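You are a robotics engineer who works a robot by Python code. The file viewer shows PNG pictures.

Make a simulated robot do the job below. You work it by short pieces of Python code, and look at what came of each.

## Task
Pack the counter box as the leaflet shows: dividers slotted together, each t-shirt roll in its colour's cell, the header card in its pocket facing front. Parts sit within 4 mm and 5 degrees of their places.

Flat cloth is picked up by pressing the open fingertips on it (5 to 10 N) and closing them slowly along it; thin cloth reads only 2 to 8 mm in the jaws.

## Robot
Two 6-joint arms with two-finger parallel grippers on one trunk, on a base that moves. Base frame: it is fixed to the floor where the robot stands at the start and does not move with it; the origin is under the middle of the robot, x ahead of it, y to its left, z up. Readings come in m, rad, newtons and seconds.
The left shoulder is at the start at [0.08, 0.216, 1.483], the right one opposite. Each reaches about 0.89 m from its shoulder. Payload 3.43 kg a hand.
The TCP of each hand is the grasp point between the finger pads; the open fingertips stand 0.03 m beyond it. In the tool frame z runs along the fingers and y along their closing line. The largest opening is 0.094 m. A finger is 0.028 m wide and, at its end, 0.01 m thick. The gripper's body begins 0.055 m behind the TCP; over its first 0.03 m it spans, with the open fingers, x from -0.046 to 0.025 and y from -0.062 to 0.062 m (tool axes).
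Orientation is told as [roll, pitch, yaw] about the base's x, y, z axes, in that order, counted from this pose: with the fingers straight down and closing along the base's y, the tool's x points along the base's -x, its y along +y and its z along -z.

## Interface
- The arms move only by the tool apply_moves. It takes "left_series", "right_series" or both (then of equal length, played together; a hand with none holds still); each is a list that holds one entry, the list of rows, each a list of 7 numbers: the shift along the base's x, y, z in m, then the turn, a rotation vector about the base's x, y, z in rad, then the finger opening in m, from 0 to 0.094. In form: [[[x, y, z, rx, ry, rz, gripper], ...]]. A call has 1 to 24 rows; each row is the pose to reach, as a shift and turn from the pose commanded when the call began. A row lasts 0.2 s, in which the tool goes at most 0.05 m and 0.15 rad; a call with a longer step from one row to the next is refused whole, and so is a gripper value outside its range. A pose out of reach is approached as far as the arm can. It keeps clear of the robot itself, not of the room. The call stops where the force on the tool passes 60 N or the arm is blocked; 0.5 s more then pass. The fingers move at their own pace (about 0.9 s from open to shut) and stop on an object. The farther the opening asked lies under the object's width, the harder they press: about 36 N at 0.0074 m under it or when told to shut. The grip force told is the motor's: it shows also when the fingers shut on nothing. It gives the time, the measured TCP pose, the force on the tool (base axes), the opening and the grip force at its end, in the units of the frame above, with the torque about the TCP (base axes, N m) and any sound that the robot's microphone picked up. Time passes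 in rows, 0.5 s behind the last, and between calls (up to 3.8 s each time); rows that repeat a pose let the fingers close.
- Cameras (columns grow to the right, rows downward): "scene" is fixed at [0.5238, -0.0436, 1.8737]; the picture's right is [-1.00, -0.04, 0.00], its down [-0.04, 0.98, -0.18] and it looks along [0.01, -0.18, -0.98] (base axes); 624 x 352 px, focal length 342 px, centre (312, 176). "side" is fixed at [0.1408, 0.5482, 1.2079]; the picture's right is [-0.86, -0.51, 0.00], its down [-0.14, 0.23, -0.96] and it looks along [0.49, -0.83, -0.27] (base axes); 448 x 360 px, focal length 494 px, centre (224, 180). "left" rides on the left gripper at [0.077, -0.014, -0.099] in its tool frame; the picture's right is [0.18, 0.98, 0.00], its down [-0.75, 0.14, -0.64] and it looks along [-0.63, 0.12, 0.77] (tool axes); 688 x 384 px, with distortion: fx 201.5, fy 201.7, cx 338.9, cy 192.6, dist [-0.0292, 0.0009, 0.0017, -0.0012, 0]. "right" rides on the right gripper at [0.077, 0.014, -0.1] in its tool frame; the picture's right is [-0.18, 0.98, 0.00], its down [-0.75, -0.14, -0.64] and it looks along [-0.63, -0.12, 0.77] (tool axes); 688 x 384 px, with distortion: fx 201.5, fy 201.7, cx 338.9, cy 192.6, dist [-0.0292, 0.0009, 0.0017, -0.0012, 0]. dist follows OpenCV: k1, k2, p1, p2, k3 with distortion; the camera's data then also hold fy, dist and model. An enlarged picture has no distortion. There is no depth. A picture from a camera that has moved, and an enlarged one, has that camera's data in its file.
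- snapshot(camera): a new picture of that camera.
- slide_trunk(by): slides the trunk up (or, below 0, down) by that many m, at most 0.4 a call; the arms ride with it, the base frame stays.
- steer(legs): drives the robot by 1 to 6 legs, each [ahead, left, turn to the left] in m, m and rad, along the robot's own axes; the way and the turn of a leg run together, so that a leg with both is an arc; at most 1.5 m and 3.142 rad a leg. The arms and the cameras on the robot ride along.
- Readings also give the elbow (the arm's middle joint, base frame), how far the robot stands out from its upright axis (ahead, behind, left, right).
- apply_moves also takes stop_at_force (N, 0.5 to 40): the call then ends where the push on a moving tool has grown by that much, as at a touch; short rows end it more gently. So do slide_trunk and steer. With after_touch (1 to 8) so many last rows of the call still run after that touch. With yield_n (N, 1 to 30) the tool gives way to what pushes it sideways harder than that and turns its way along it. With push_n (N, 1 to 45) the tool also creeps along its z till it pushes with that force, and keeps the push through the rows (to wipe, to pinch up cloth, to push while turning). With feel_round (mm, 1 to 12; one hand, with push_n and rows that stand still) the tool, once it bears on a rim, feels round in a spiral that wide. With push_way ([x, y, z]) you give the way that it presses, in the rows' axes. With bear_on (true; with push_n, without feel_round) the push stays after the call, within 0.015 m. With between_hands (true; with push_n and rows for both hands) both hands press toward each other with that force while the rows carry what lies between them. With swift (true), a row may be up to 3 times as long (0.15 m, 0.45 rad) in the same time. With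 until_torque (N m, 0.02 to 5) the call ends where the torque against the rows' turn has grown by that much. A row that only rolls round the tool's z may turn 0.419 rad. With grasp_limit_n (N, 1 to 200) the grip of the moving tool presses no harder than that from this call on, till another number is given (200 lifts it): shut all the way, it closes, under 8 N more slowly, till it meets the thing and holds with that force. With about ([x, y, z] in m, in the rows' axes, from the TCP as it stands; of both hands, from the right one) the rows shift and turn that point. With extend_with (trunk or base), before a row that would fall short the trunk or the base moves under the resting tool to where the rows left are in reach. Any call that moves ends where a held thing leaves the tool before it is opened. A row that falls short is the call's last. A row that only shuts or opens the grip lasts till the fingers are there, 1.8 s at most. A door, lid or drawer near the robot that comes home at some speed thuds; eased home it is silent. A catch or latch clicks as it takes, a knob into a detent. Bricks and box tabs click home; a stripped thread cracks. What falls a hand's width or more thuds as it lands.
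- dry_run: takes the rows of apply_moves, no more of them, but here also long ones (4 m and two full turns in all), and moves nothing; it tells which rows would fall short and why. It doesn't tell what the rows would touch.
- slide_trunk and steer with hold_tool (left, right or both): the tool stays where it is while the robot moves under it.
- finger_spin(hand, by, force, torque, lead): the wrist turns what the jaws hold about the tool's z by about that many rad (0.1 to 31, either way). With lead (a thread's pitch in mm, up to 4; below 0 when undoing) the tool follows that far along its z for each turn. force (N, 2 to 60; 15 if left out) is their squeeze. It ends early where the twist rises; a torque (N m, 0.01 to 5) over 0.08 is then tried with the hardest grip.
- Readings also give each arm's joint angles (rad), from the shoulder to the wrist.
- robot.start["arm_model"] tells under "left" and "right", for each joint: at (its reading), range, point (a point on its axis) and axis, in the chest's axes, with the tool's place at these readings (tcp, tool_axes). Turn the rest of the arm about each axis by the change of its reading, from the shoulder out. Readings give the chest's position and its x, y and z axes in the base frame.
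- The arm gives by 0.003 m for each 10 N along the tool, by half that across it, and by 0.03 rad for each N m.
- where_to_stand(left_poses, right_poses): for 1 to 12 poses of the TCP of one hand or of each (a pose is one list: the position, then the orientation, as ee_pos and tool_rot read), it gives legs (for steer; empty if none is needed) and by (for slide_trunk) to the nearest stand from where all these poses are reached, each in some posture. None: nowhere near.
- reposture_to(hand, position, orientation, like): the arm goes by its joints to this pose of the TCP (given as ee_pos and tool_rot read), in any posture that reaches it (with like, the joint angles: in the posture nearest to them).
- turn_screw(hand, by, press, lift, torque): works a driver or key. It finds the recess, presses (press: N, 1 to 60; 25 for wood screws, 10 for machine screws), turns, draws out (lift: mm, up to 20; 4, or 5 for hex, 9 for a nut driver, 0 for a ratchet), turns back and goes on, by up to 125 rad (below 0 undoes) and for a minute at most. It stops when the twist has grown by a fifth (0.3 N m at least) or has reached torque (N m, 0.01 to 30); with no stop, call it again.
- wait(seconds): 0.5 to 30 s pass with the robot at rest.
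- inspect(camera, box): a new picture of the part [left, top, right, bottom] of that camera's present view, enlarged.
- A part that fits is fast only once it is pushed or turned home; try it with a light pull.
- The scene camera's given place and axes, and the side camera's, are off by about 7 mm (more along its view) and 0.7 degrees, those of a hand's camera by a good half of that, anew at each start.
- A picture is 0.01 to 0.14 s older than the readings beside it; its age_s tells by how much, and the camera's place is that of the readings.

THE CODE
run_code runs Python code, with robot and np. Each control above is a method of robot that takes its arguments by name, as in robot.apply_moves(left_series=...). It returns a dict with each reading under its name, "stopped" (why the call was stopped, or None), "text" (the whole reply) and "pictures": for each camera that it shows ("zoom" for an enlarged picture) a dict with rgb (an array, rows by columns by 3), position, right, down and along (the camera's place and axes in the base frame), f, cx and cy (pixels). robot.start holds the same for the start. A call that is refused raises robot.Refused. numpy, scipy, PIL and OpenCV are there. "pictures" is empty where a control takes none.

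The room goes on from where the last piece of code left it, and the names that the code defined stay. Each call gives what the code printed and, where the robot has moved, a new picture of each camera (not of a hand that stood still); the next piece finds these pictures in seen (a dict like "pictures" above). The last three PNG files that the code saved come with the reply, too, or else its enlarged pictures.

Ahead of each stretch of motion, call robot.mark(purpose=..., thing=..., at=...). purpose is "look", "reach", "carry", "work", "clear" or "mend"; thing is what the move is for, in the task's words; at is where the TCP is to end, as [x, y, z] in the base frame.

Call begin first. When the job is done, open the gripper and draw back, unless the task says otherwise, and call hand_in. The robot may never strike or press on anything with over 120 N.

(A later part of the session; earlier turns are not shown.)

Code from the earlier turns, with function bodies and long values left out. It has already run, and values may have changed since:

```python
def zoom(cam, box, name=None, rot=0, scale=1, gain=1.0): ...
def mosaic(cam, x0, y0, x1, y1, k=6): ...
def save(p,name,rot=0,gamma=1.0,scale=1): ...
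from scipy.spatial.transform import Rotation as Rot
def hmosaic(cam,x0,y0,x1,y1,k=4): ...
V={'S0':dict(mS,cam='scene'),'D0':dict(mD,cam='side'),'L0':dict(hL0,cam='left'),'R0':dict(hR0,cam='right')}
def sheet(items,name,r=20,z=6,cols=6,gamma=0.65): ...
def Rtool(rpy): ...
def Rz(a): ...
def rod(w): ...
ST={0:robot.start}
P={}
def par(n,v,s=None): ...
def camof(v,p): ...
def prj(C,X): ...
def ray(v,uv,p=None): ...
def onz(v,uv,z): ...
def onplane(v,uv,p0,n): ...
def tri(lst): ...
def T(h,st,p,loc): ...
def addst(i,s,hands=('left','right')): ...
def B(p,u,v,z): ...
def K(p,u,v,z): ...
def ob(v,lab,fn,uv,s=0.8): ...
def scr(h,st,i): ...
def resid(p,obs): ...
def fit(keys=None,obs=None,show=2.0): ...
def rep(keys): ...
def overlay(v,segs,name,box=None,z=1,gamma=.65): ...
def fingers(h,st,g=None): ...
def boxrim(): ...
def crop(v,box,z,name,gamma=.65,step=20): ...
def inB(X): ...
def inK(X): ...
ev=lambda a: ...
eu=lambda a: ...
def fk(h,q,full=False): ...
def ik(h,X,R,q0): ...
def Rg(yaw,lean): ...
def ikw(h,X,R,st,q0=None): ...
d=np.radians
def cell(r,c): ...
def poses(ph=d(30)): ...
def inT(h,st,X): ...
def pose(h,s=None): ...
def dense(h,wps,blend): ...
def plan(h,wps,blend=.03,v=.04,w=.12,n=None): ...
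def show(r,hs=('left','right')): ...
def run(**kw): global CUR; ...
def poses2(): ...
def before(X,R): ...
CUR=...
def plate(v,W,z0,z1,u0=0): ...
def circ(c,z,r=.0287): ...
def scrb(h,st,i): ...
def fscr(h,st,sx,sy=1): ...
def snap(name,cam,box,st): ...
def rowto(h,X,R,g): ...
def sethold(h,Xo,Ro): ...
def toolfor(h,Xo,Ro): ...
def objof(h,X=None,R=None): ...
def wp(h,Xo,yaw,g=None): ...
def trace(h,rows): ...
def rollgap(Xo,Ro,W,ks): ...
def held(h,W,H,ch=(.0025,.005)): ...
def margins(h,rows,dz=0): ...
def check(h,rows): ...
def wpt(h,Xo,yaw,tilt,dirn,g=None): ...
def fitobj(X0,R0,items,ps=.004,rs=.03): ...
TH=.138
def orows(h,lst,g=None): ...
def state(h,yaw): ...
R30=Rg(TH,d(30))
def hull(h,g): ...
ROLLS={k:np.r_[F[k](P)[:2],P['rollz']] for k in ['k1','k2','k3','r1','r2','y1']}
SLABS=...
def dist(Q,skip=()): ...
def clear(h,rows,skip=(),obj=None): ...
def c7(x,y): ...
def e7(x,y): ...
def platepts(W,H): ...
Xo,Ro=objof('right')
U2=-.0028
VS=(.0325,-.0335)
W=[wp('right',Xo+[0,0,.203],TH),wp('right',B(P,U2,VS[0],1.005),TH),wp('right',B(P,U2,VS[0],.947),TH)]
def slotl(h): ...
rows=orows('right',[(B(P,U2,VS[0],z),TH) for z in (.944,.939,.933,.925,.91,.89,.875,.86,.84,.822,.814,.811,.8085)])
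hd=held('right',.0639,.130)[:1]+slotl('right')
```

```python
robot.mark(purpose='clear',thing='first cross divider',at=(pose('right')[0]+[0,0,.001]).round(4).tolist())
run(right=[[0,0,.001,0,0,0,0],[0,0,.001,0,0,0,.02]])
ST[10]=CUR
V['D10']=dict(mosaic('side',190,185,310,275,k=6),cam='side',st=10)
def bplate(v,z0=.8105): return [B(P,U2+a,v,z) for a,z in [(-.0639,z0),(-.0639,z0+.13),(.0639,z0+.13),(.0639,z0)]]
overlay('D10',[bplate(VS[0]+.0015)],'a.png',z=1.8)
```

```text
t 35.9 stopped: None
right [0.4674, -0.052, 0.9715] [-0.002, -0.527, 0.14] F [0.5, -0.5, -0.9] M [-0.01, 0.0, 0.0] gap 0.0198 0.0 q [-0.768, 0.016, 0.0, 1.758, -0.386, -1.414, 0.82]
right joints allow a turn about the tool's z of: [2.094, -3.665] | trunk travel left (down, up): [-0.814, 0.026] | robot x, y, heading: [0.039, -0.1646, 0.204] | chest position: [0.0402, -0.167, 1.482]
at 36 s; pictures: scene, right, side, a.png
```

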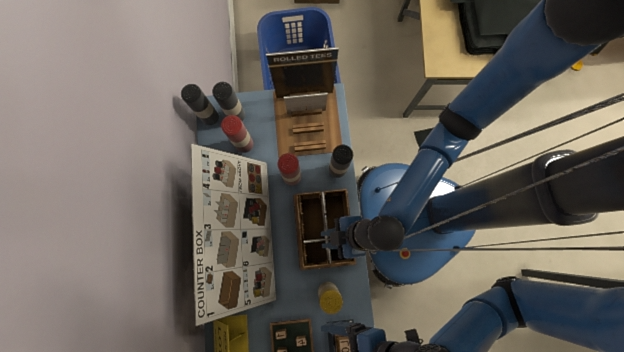

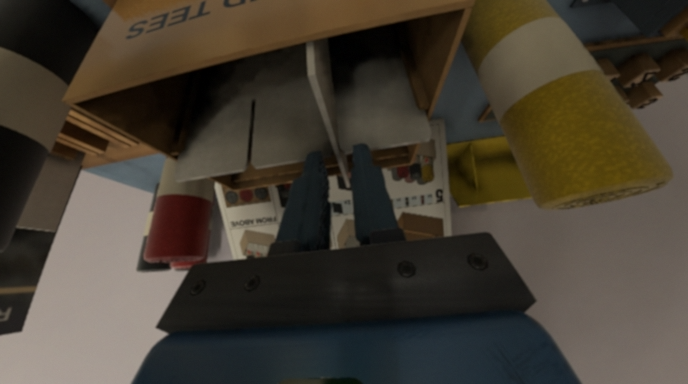

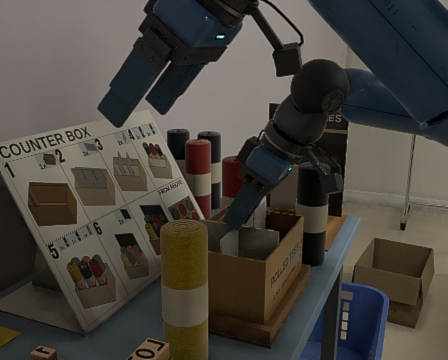

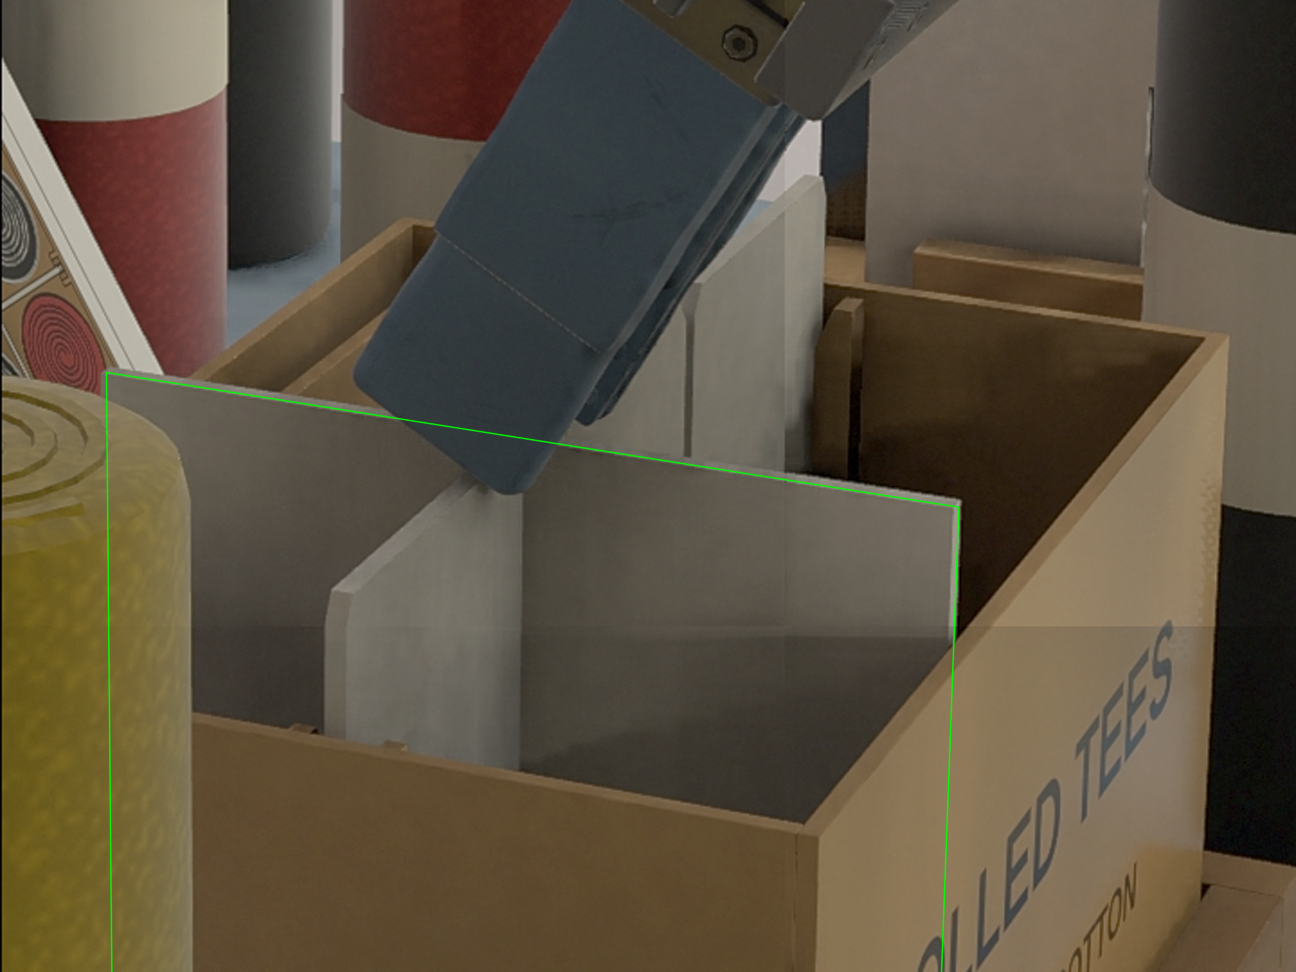

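```python
SLABS['dl']=(B(P,U2,0,0),TH,.0015,.097,.941); SLABS['x1']=(B(P,U2,VS[0],0),TH,.064,.0015,.941)
SLABS['card']=(K(P,0,-.0925,0),TH,.095,.0035,1.0655)
Xg=K(P,-.034,P['d2v']-.0015-.0003,P['dz']+.011)
X0,Rc=pose('right')
W=[(X0+[0,0,.068],R30,.02),(Xg+[0,0,.093],R30,.02),(Xg,R30,.02)]
rows=plan('right',W,blend=[.03,.04]); check('right',rows); clear('right',rows)
robot.mark(purpose='reach',thing='second cross divider',at=Xg.round(4).tolist())
```

```text
right 16 rows; min margin (0.3, 3) | dry: every row is in reach
hand [(4, 'dl'), (20, 'dl'), (46, 'x1'), (65, 'dl'), (66, 'dl'), (50, 'k1'), (31, 'k1'), (29, 'k1'), (29, 'k1'), (39, 'k1'), (64, 'k1'), (52, 'card'), (17, 'card'), (11, 'card'), (8, 'd2'), (8, 'd2')]
at 36 s; pictures: scene, side
```

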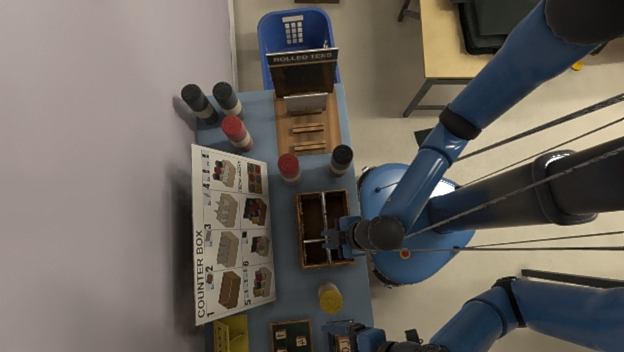

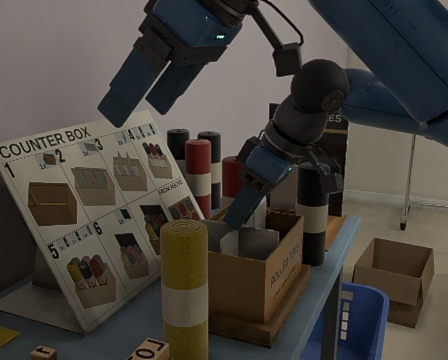

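```python
run(right=rows); e=pose('right')[0]-Xg; print(e.round(4))
assert CUR['stopped'] is None and np.linalg.norm(e)<.004 and np.linalg.norm(CUR['right_contact_force'])<3
r1_=rowto('right',Xg,R30,.012); r2_=r1_.copy(); r2_[6]=0
run(right=[r1_,r2_]); print(inK(pose('right')[0]))
sethold('right',K(P,P['d2u'],P['d2v']-.0015,P['rz']),Rz(TH)); del SLABS['d2']
Xo,Ro=objof('right')
W=[wp('right',Xo+[0,0,.10],TH),wp('right',K(P,.005,.07,1.008),TH),wp('right',B(P,U2+.003,VS[1],1.006),TH),wp('right',B(P,U2,VS[1],.947),TH)]
rows=plan('right',W,blend=[.04,.04,.04]); print(margins('right',rows)); clear('right',rows,obj=platepts(.064,.13))
```

```text
t 39.6 stopped: None
right [0.5212, -0.4674, 0.9463] [-0.004, -0.517, 0.141] F [-0.3, 0.0, 0.5] M [-0.01, -0.02, -0.04] gap 0.0198 0.0 q [0.627, -0.195, 0.0, 1.894, 0.281, -1.262, -0.593]
right joints allow a turn about the tool's z of: [3.491, -2.269] | trunk travel left (down, up): [-0.814, 0.026] | robot x, y, heading: [0.039, -0.1646, 0.204] | chest position: [0.0406, -0.1672, 1.482]
[ 0.0017 -0.0012 -0.0001]
t 40.5 stopped: None
right [0.5206, -0.4646, 0.9468] [0.004, -0.526, 0.134] F [-0.8, -1.1, 0.6] M [-0.09, -0.02, -0.08] gap 0.0021 35.7 q [0.63, -0.202, 0.0, 1.899, 0.291, -1.255, -0.597]
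right joints allow a turn about the tool's z of: [3.491, -2.269] | trunk travel left (down, up): [-0.814, 0.026] | robot x, y, heading: [0.039, -0.1646, 0.203] | chest position: [0.0405, -0.1673, 1.482]
[-32.7 -28.9 946.8]
[(0.62, 3), (0.55, 3), (0.44, 3), (0.34, 3), (0.25, 3), (0.17, 3), (0.1, 3), (0.06, 3), (0.06, 3), (0.06, 3), (0.09, 3), (0.09, 5), (0.08, 5), (0.13, 5), (0.21, 5), (0.26, 5)]
hand [(12, 'card'), (12, 'card'), (12, 'card'), (18, 'card'), (51, 'card'), (89, 'card'), (127, 'card'), (135, 'k1'), (128, 'k1'), (127, 'k1'), (127, 'k1'), (130, 'k1'), (140, 'k1'), (151, 'k1'), (131, 'dl'), (118, 'dl')]
load [(59, 'card'), (59, 'card'), (59, 'card'), (65, 'card'), (82, 'card'), (107, 'card'), (80, 'k1'), (47, 'k1'), (18, 'k1'), (16, 'k1'), (16, 'k1'), (26, 'r1'), (61, 'r1'), (44, 'dl'), (19, 'dl'), (6, 'dl')]
at 41 s; pictures: scene, right, side
```

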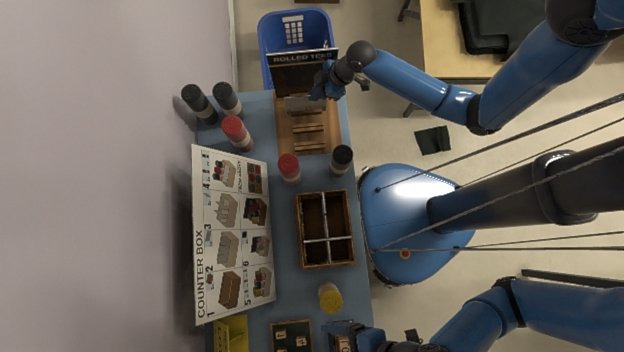

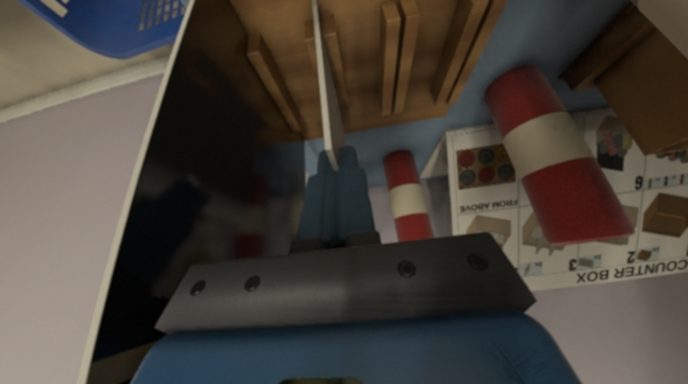

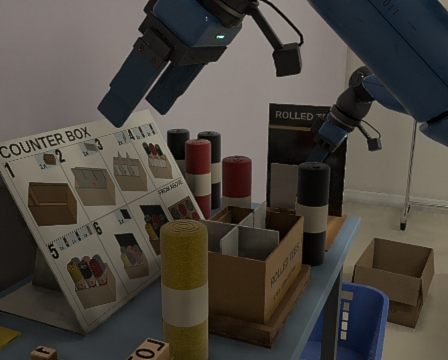

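```python
check('right',rows)
robot.mark(purpose='carry',thing='second cross divider',at=wp('right',B(P,U2,VS[1],.8105),TH)[0].round(4).tolist())
run(right=rows); state('right',TH)
ST[11]=CUR
V['D11']=dict(mosaic('side',205,120,315,250,k=6),cam='side',st=11)
V['S11']=dict(mosaic('scene',285,180,365,280),cam='scene',st=11)
V['R11']=dict(hmosaic('right',240,0,410,170,4),cam='right',st=11)
hd=held('right',.0639,.130)[:1]+slotl('right')
overlay('D11',hd,'a.png',z=1.8); overlay('S11',hd,'b.png',z=2.2); overlay('R11',hd+[[B(P,U2-.0015,VS[1]+a,z) for a,z in [(-.06,.9405),(-.0047,.9405),(-.0017,.9355),(-.0017,.8755),(.0017,.8755),(.0017,.9355),(.0047,.9405),(.06,.9405)]]],'c.png',z=1.8,gamma=.5)
```

```text
right 16 rows; min margin (0.06, 3) | dry: every row is in reach
t 44.2 stopped: None
right [0.4513, -0.1173, 1.0855] [0.009, -0.526, 0.136] F [-0.5, 0.0, 0.0] M [-0.01, 0.04, -0.01] gap 0.0018 35.7 q [-0.682, -0.072, 0.0, 2.227, -0.347, -1.737, 0.613]
right joints allow a turn about the tool's z of: [2.269, -3.491] | trunk travel left (down, up): [-0.814, 0.026] | robot x, y, heading: [0.039, -0.1646, 0.204] | chest position: [0.0404, -0.167, 1.482]
obj [-4.1, -31.3, 943.6] [ 0.0043 -0.      0.0045]
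at 44 s; pictures: scene, right, side, a.png, b.png, c.png
```

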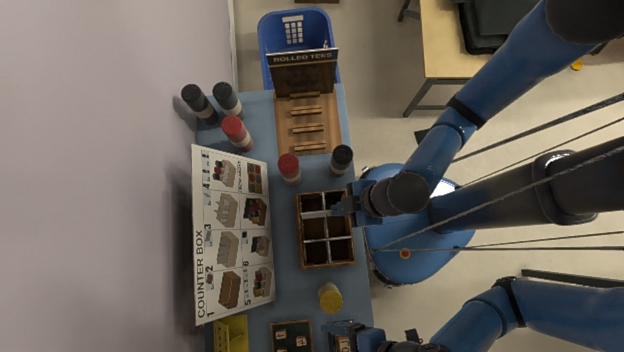

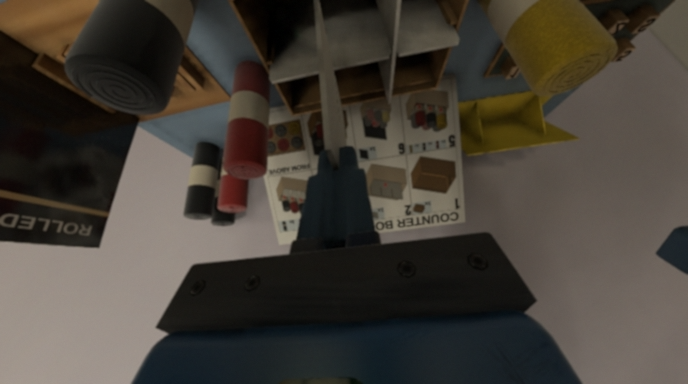

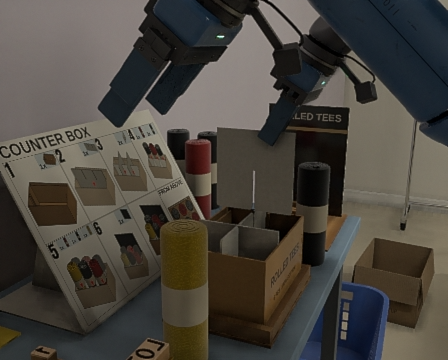

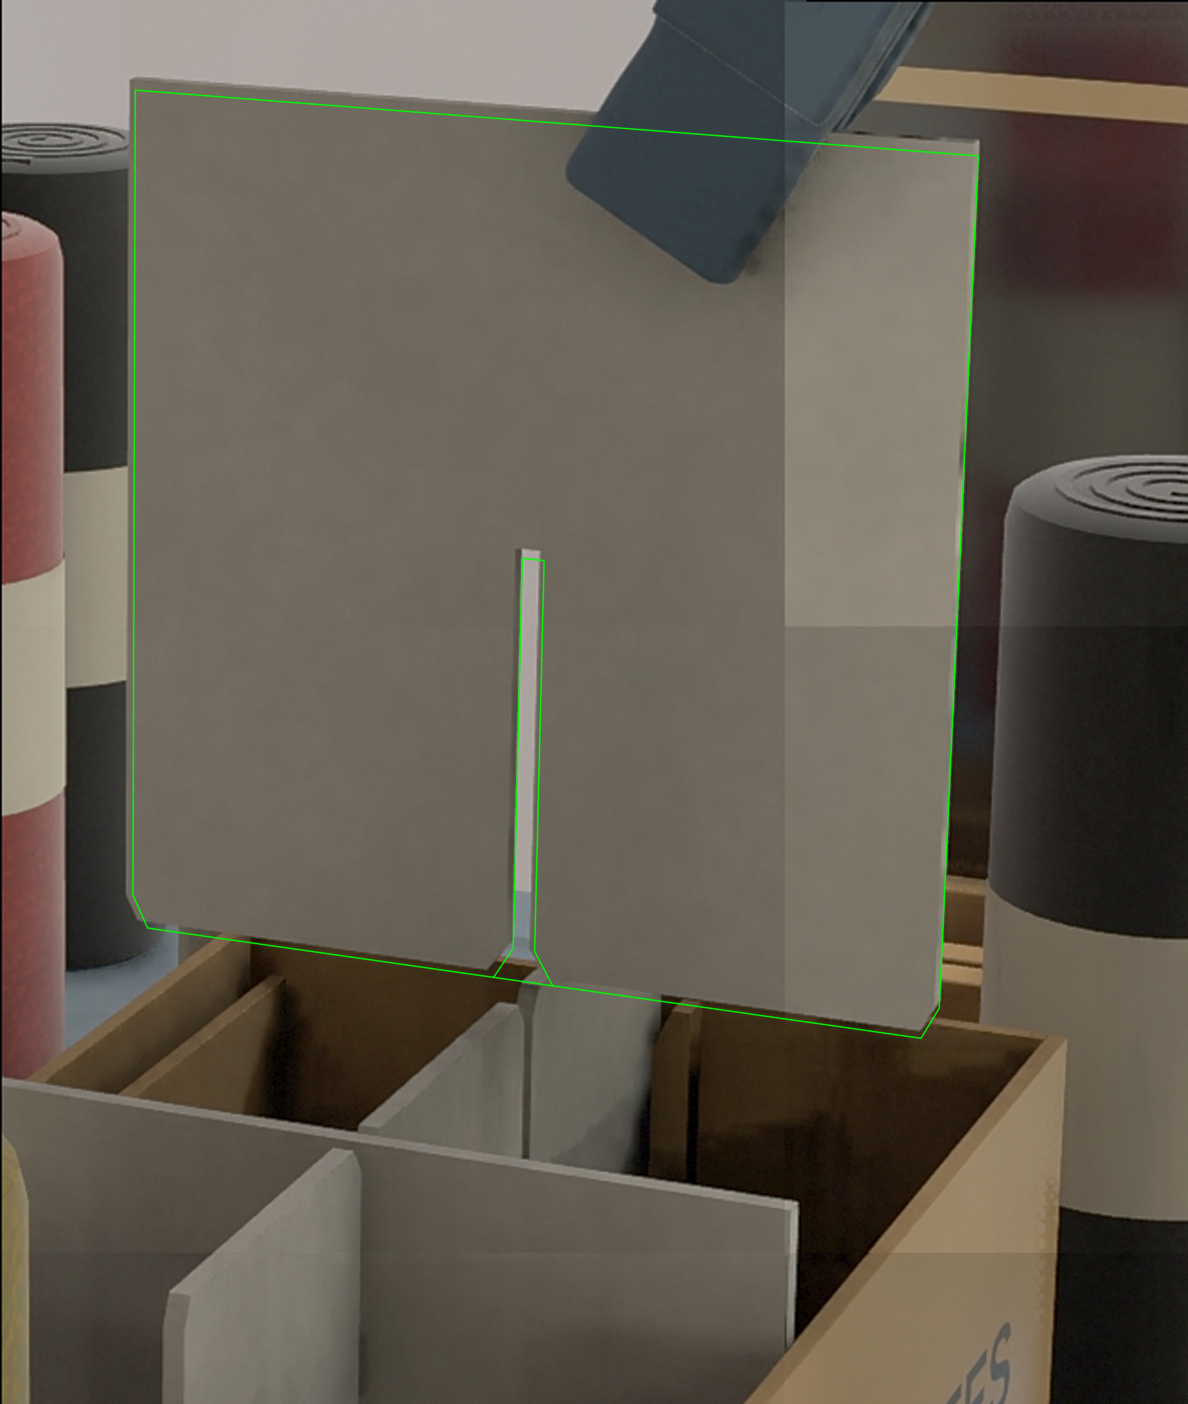

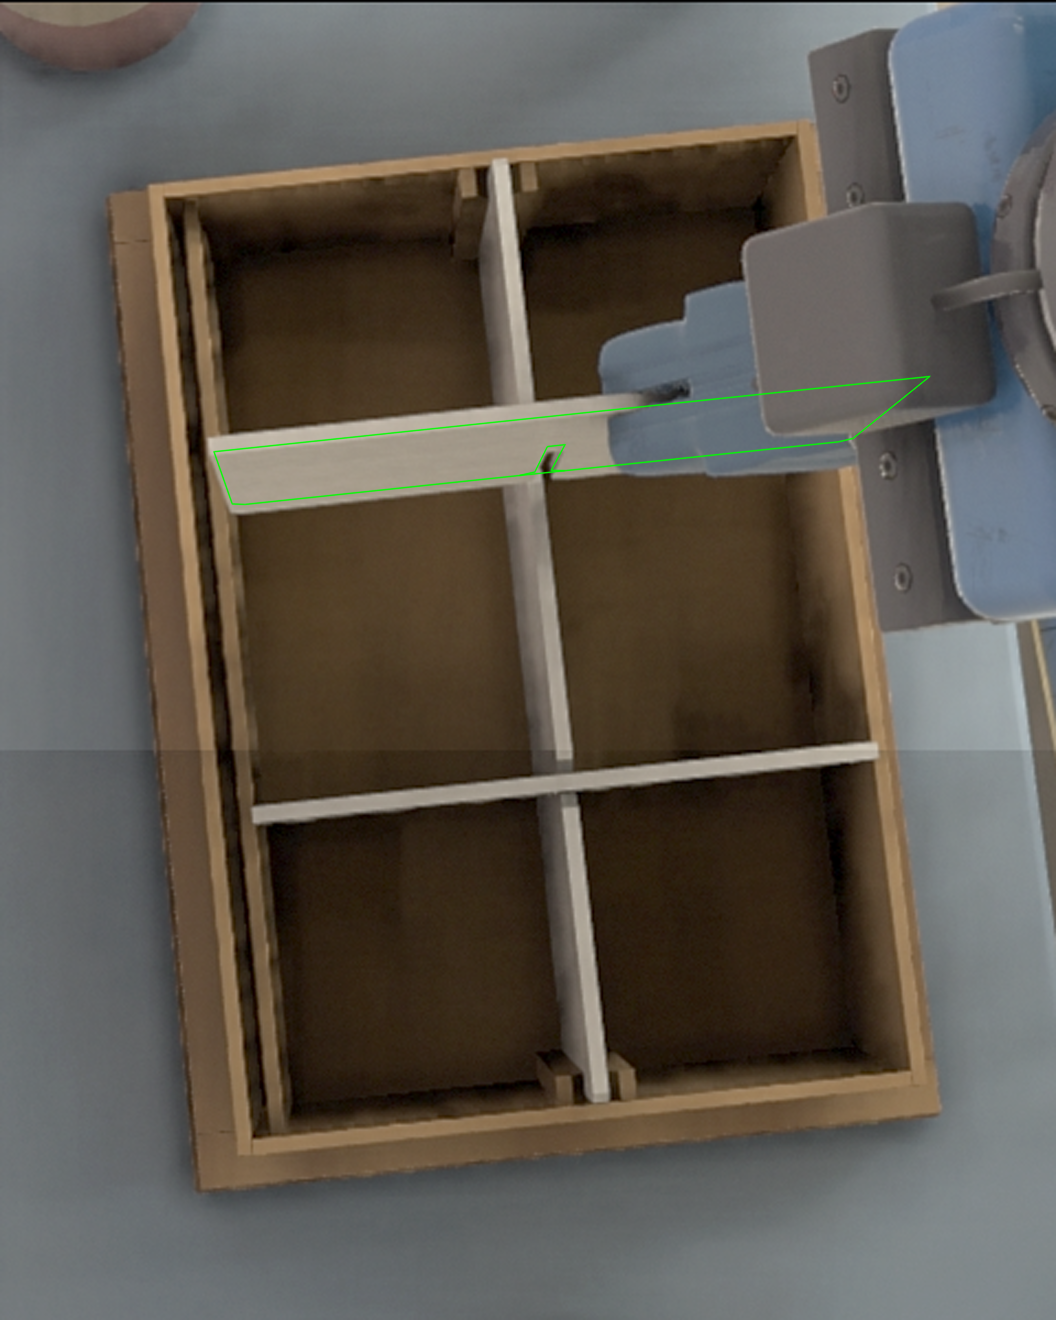

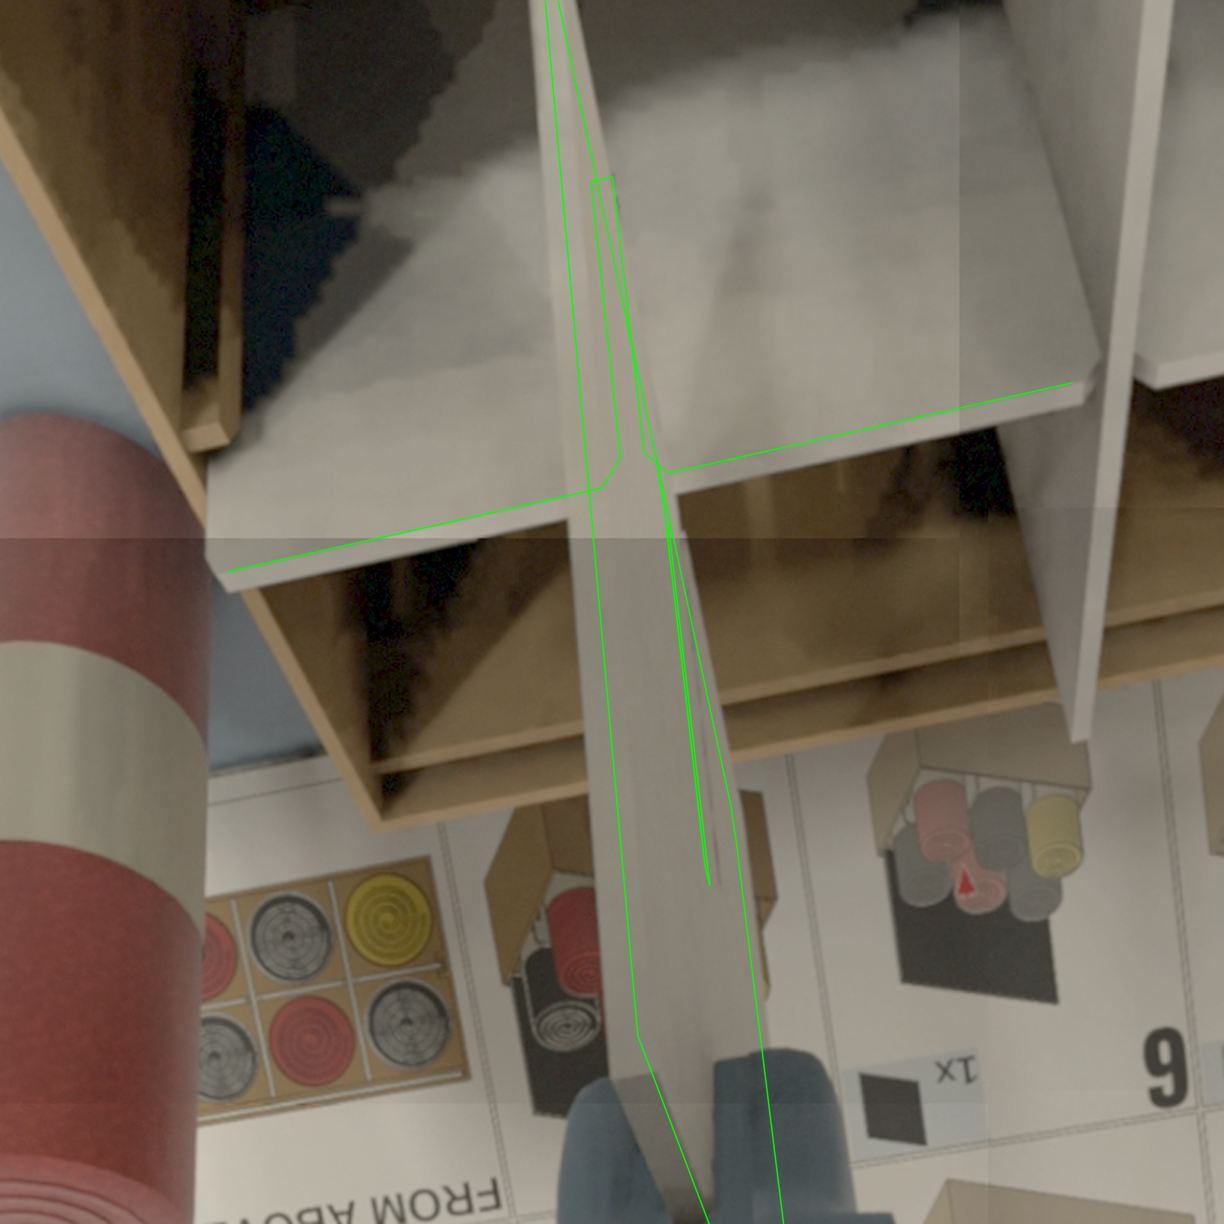

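```python
Xo,Ro=objof('right'); H=.130; w=.0639
q=lambda x,y,s:(x/s,y/s)
Xf,Rf=fitobj(Xo,Ro,[('D11',(w,.0015,H),q(130,80.5,1.8)),('D11',(-w,.0015,H),q(974,144,1.8)),('D11',(-.0017,.0015,.0653),q(540,551,1.8)),('D11',(.0047,.0015,0),q(487,970,1.8)),('D11',(w-.0025,.0015,0),q(139,919,1.8)),('D11',(-w+.0025,.0015,0),q(915,1031,1.8)),
('S11',(w,-.0015,H),q(208,438,2.2)),('S11',(w-.0025,.0015,0),q(241,515,2.2)),('S11',[(w,-.0015,H),(-w,-.0015,H)],q(590,396.5,2.2)),('S11',[(w,.0015,0),(-w,.0015,0)],q(590,476.5,2.2))])
print(inB(Xo),inB(Xf),Rot.from_matrix(Rz(-TH)@Rf).as_rotvec().round(4))
print('x1',inB(onz('S11',q(252,816,2.2),.9408)),inB(onz('S11',q(878,750,2.2),.9408)))
```

```text
res [ 0.1 -0.6  0.3  0.1 -1.  -0.  -0.4 -0.1  0.1  1.1 -0.1 -0.4  0.6 -0.
  0.9 -0.6 -0.   0.3] sd [0.1 0.2 0.1 1.9 1.2 3. ]
[ -4.1 -31.3 943.6] [ -3.5 -29.6 945.2] [ 0.0146 -0.0002  0.008 ]
x1 [ 62.   33.1 940.8] [-66.3  32.8 940.8]
at 44 s; pictures: none, as the robot has not moved
```

```python
sethold('right',Xf,Rf); U2=-.0025; VS=(.033,-.033)
Rt=Rz(TH)@rod([.005,0,0])
rows=np.array([rowto('right',*toolfor('right',B(P,U2-.0003,-.0322,z),Rt),0) for z in (.9445,.941,.936,.93,.922,.91,.89,.875,.86,.84,.822,.815,.811,.8085)])
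check('right',rows)
run(right=rows,stop_at_force=10); state('right',TH)
ST[12]=CUR
V['D12']=dict(mosaic('side',190,185,310,275,k=6),cam='side',st=12)
overlay('D12',[bplate(VS[0]+.0015),bplate(VS[1]+.0015)],'a.png',z=1.8)
```

```text
right 14 rows; min margin (0.26, 5) | dry: every row is in reach
t 50.4 stopped: None
right [0.4505, -0.1209, 0.952] [-0.004, -0.527, 0.132] F [0.2, 0.2, 1.1] M [0.02, 0.01, -0.01] gap 0.0018 35.7 q [-0.682, -0.166, 0.0, 1.881, -0.365, -1.33, 0.77]
right joints allow a turn about the tool's z of: [2.094, -3.665] | trunk travel left (down, up): [-0.814, 0.026] | robot x, y, heading: [0.039, -0.1646, 0.204] | chest position: [0.0402, -0.167, 1.4821]
obj [-4.7, -34.9, 811.8] [ 0.0034 -0.0011 -0.0025]
at 50 s; pictures: scene, right, side, a.png
```

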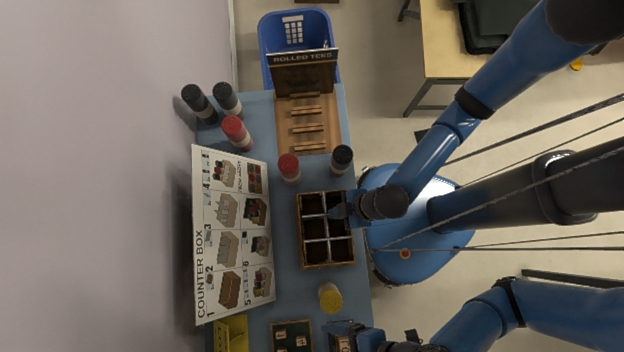

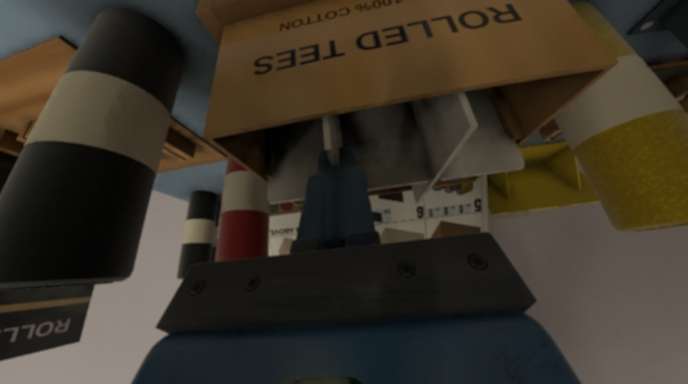

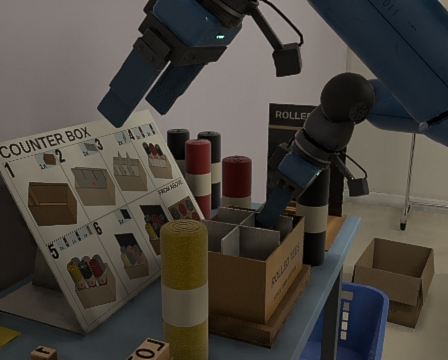

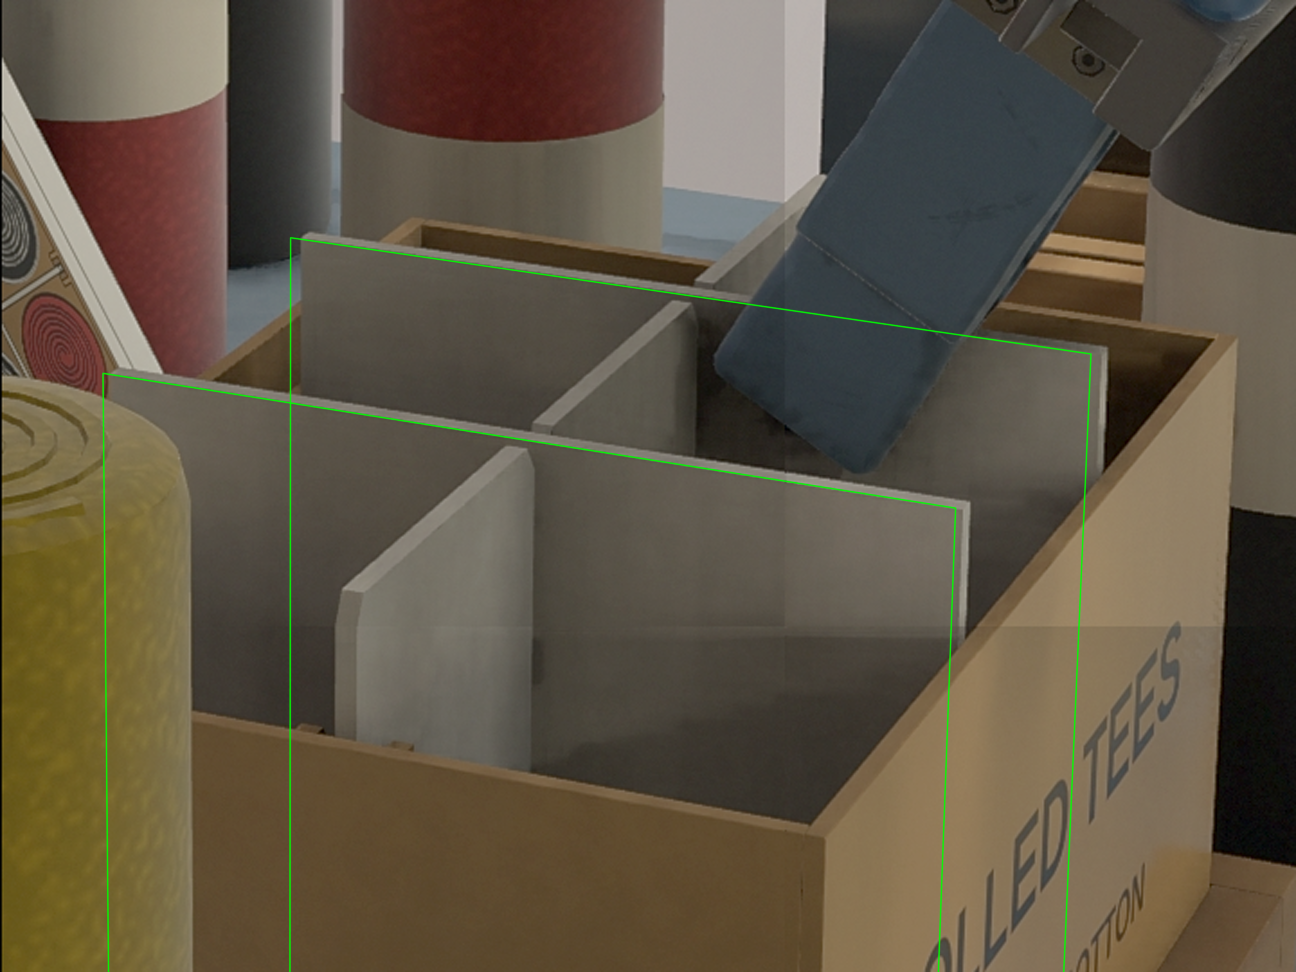

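```python
robot.mark(purpose='clear',thing='second cross divider',at=(pose('right')[0]+[0,0,.08]).round(4).tolist())
run(right=[[0,0,0,0,0,0,.02]])
SLABS['x2']=(B(P,U2,VS[1],0),TH,.064,.0015,.941)
L40=d(40)
def rollgrip(k,yaw): return ROLLS[k]-.0164*eu(yaw)-[0,0,.004],Rg(yaw,L40)
YD=TH+d(45)
Xg,Rgr=rollgrip('k1',YD)
X0,Rc=pose('right')
W=[(X0+[0,0,.05],Rc,.03),(X0+[-.005,-.03,.09],Rg(TH+d(12),d(33)),.055),(Xg+[0,0,.058],Rgr,.076),(Xg,Rgr,.076)]
rows=plan('right',W,blend=[.02,.03,.025]); check('right',rows); clear('right',rows)
```

```text
t 51.2 stopped: None
right [0.4504, -0.1201, 0.95] [-0.004, -0.527, 0.132] F [-0.6, 0.6, 0.0] M [-0.01, -0.03, 0.01] gap 0.0198 0.0 q [-0.684, -0.168, 0.0, 1.88, -0.365, -1.328, 0.771]
left_mean force: [0.02, 0.2, -0.13] | right_mean force: [-0.02, 0.29, 1.28] | right joints allow a turn about the tool's z of: [2.094, -3.665] | trunk travel left (down, up): [-0.814, 0.026] | robot x, y, heading: [0.039, -0.1646, 0.204] | chest position: [0.0405, -0.1669, 1.482]
right 11 rows; min margin (0.22, 3) | dry: every row is in reach
hand [(0, 'box'), (10, 'x2'), (27, 'x2'), (51, 'x2'), (39, 'k1'), (23, 'k1'), (19, 'k1'), (20, 'k1'), (10, 'k1'), (9, 'k1'), (9, 'k1')]
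at 51 s; pictures: scene, right, side
```

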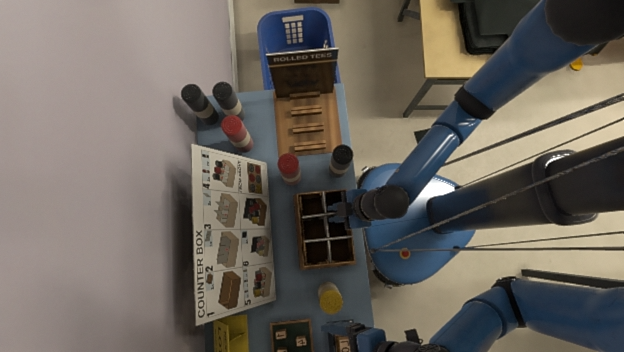

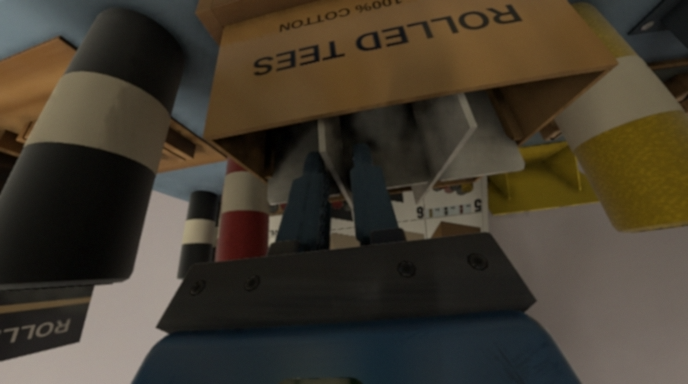

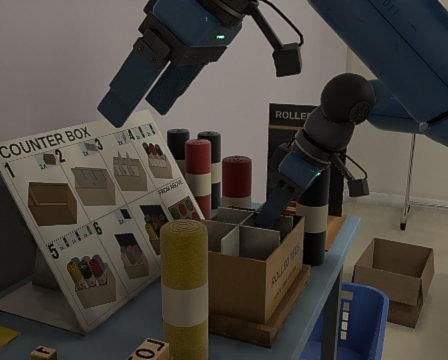

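```python
W=[(X0+[0,0,.05],Rc,.04),(X0+[-.005,-.03,.09],Rg(TH+d(12),d(33)),.076),(Xg+[0,0,.06],Rgr,.076),(Xg,Rgr,.076)]
rows=plan('right',W,blend=[.02,.03,.025],v=.035); check('right',rows); clear('right',rows)
robot.mark(purpose='reach',thing='black t-shirt roll',at=Xg.round(4).tolist())
run(right=rows); print(((pose('right')[0]-Xg)@Rz(YD)*1e3).round(1))
ST[13]=CUR
V['S13']=dict(mosaic('scene',270,130,370,280),cam='scene',st=13)
V['D13']=dict(mosaic('side',190,130,360,275,k=6),cam='side',st=13)
overlay('S13',boxrim()+[circ(ROLLS[k],.986) for k in ('k1','r1')],'a.png',z=1.6); overlay('D13',boxrim(),'b.png',z=1.4)
```

```text
right 12 rows; min margin (0.22, 3) | dry: every row is in reach
hand [(-1, 'box'), (10, 'dl'), (24, 'x2'), (47, 'x2'), (42, 'k1'), (27, 'k1'), (21, 'k1'), (21, 'k1'), (21, 'k1'), (8, 'k1'), (9, 'k1'), (9, 'k1')]
t 54.2 stopped: None
right [0.4366, -0.2855, 0.9863] [-0.006, -0.697, 0.928] F [0.5, -0.7, 0.2] M [-0.03, 0.02, 0.04] gap 0.075 0.1 q [0.337, -0.442, 0.0, 2.147, 0.609, -1.358, -1.089]
right joints allow a turn about the tool's z of: [4.014, -1.92] | trunk travel left (down, up): [-0.814, 0.026] | robot x, y, heading: [0.039, -0.1646, 0.204] | chest position: [0.0404, -0.167, 1.482]
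[ 1.6 -2.1 -0.4]
at 54 s; pictures: scene, right, side, a.png, b.png
```

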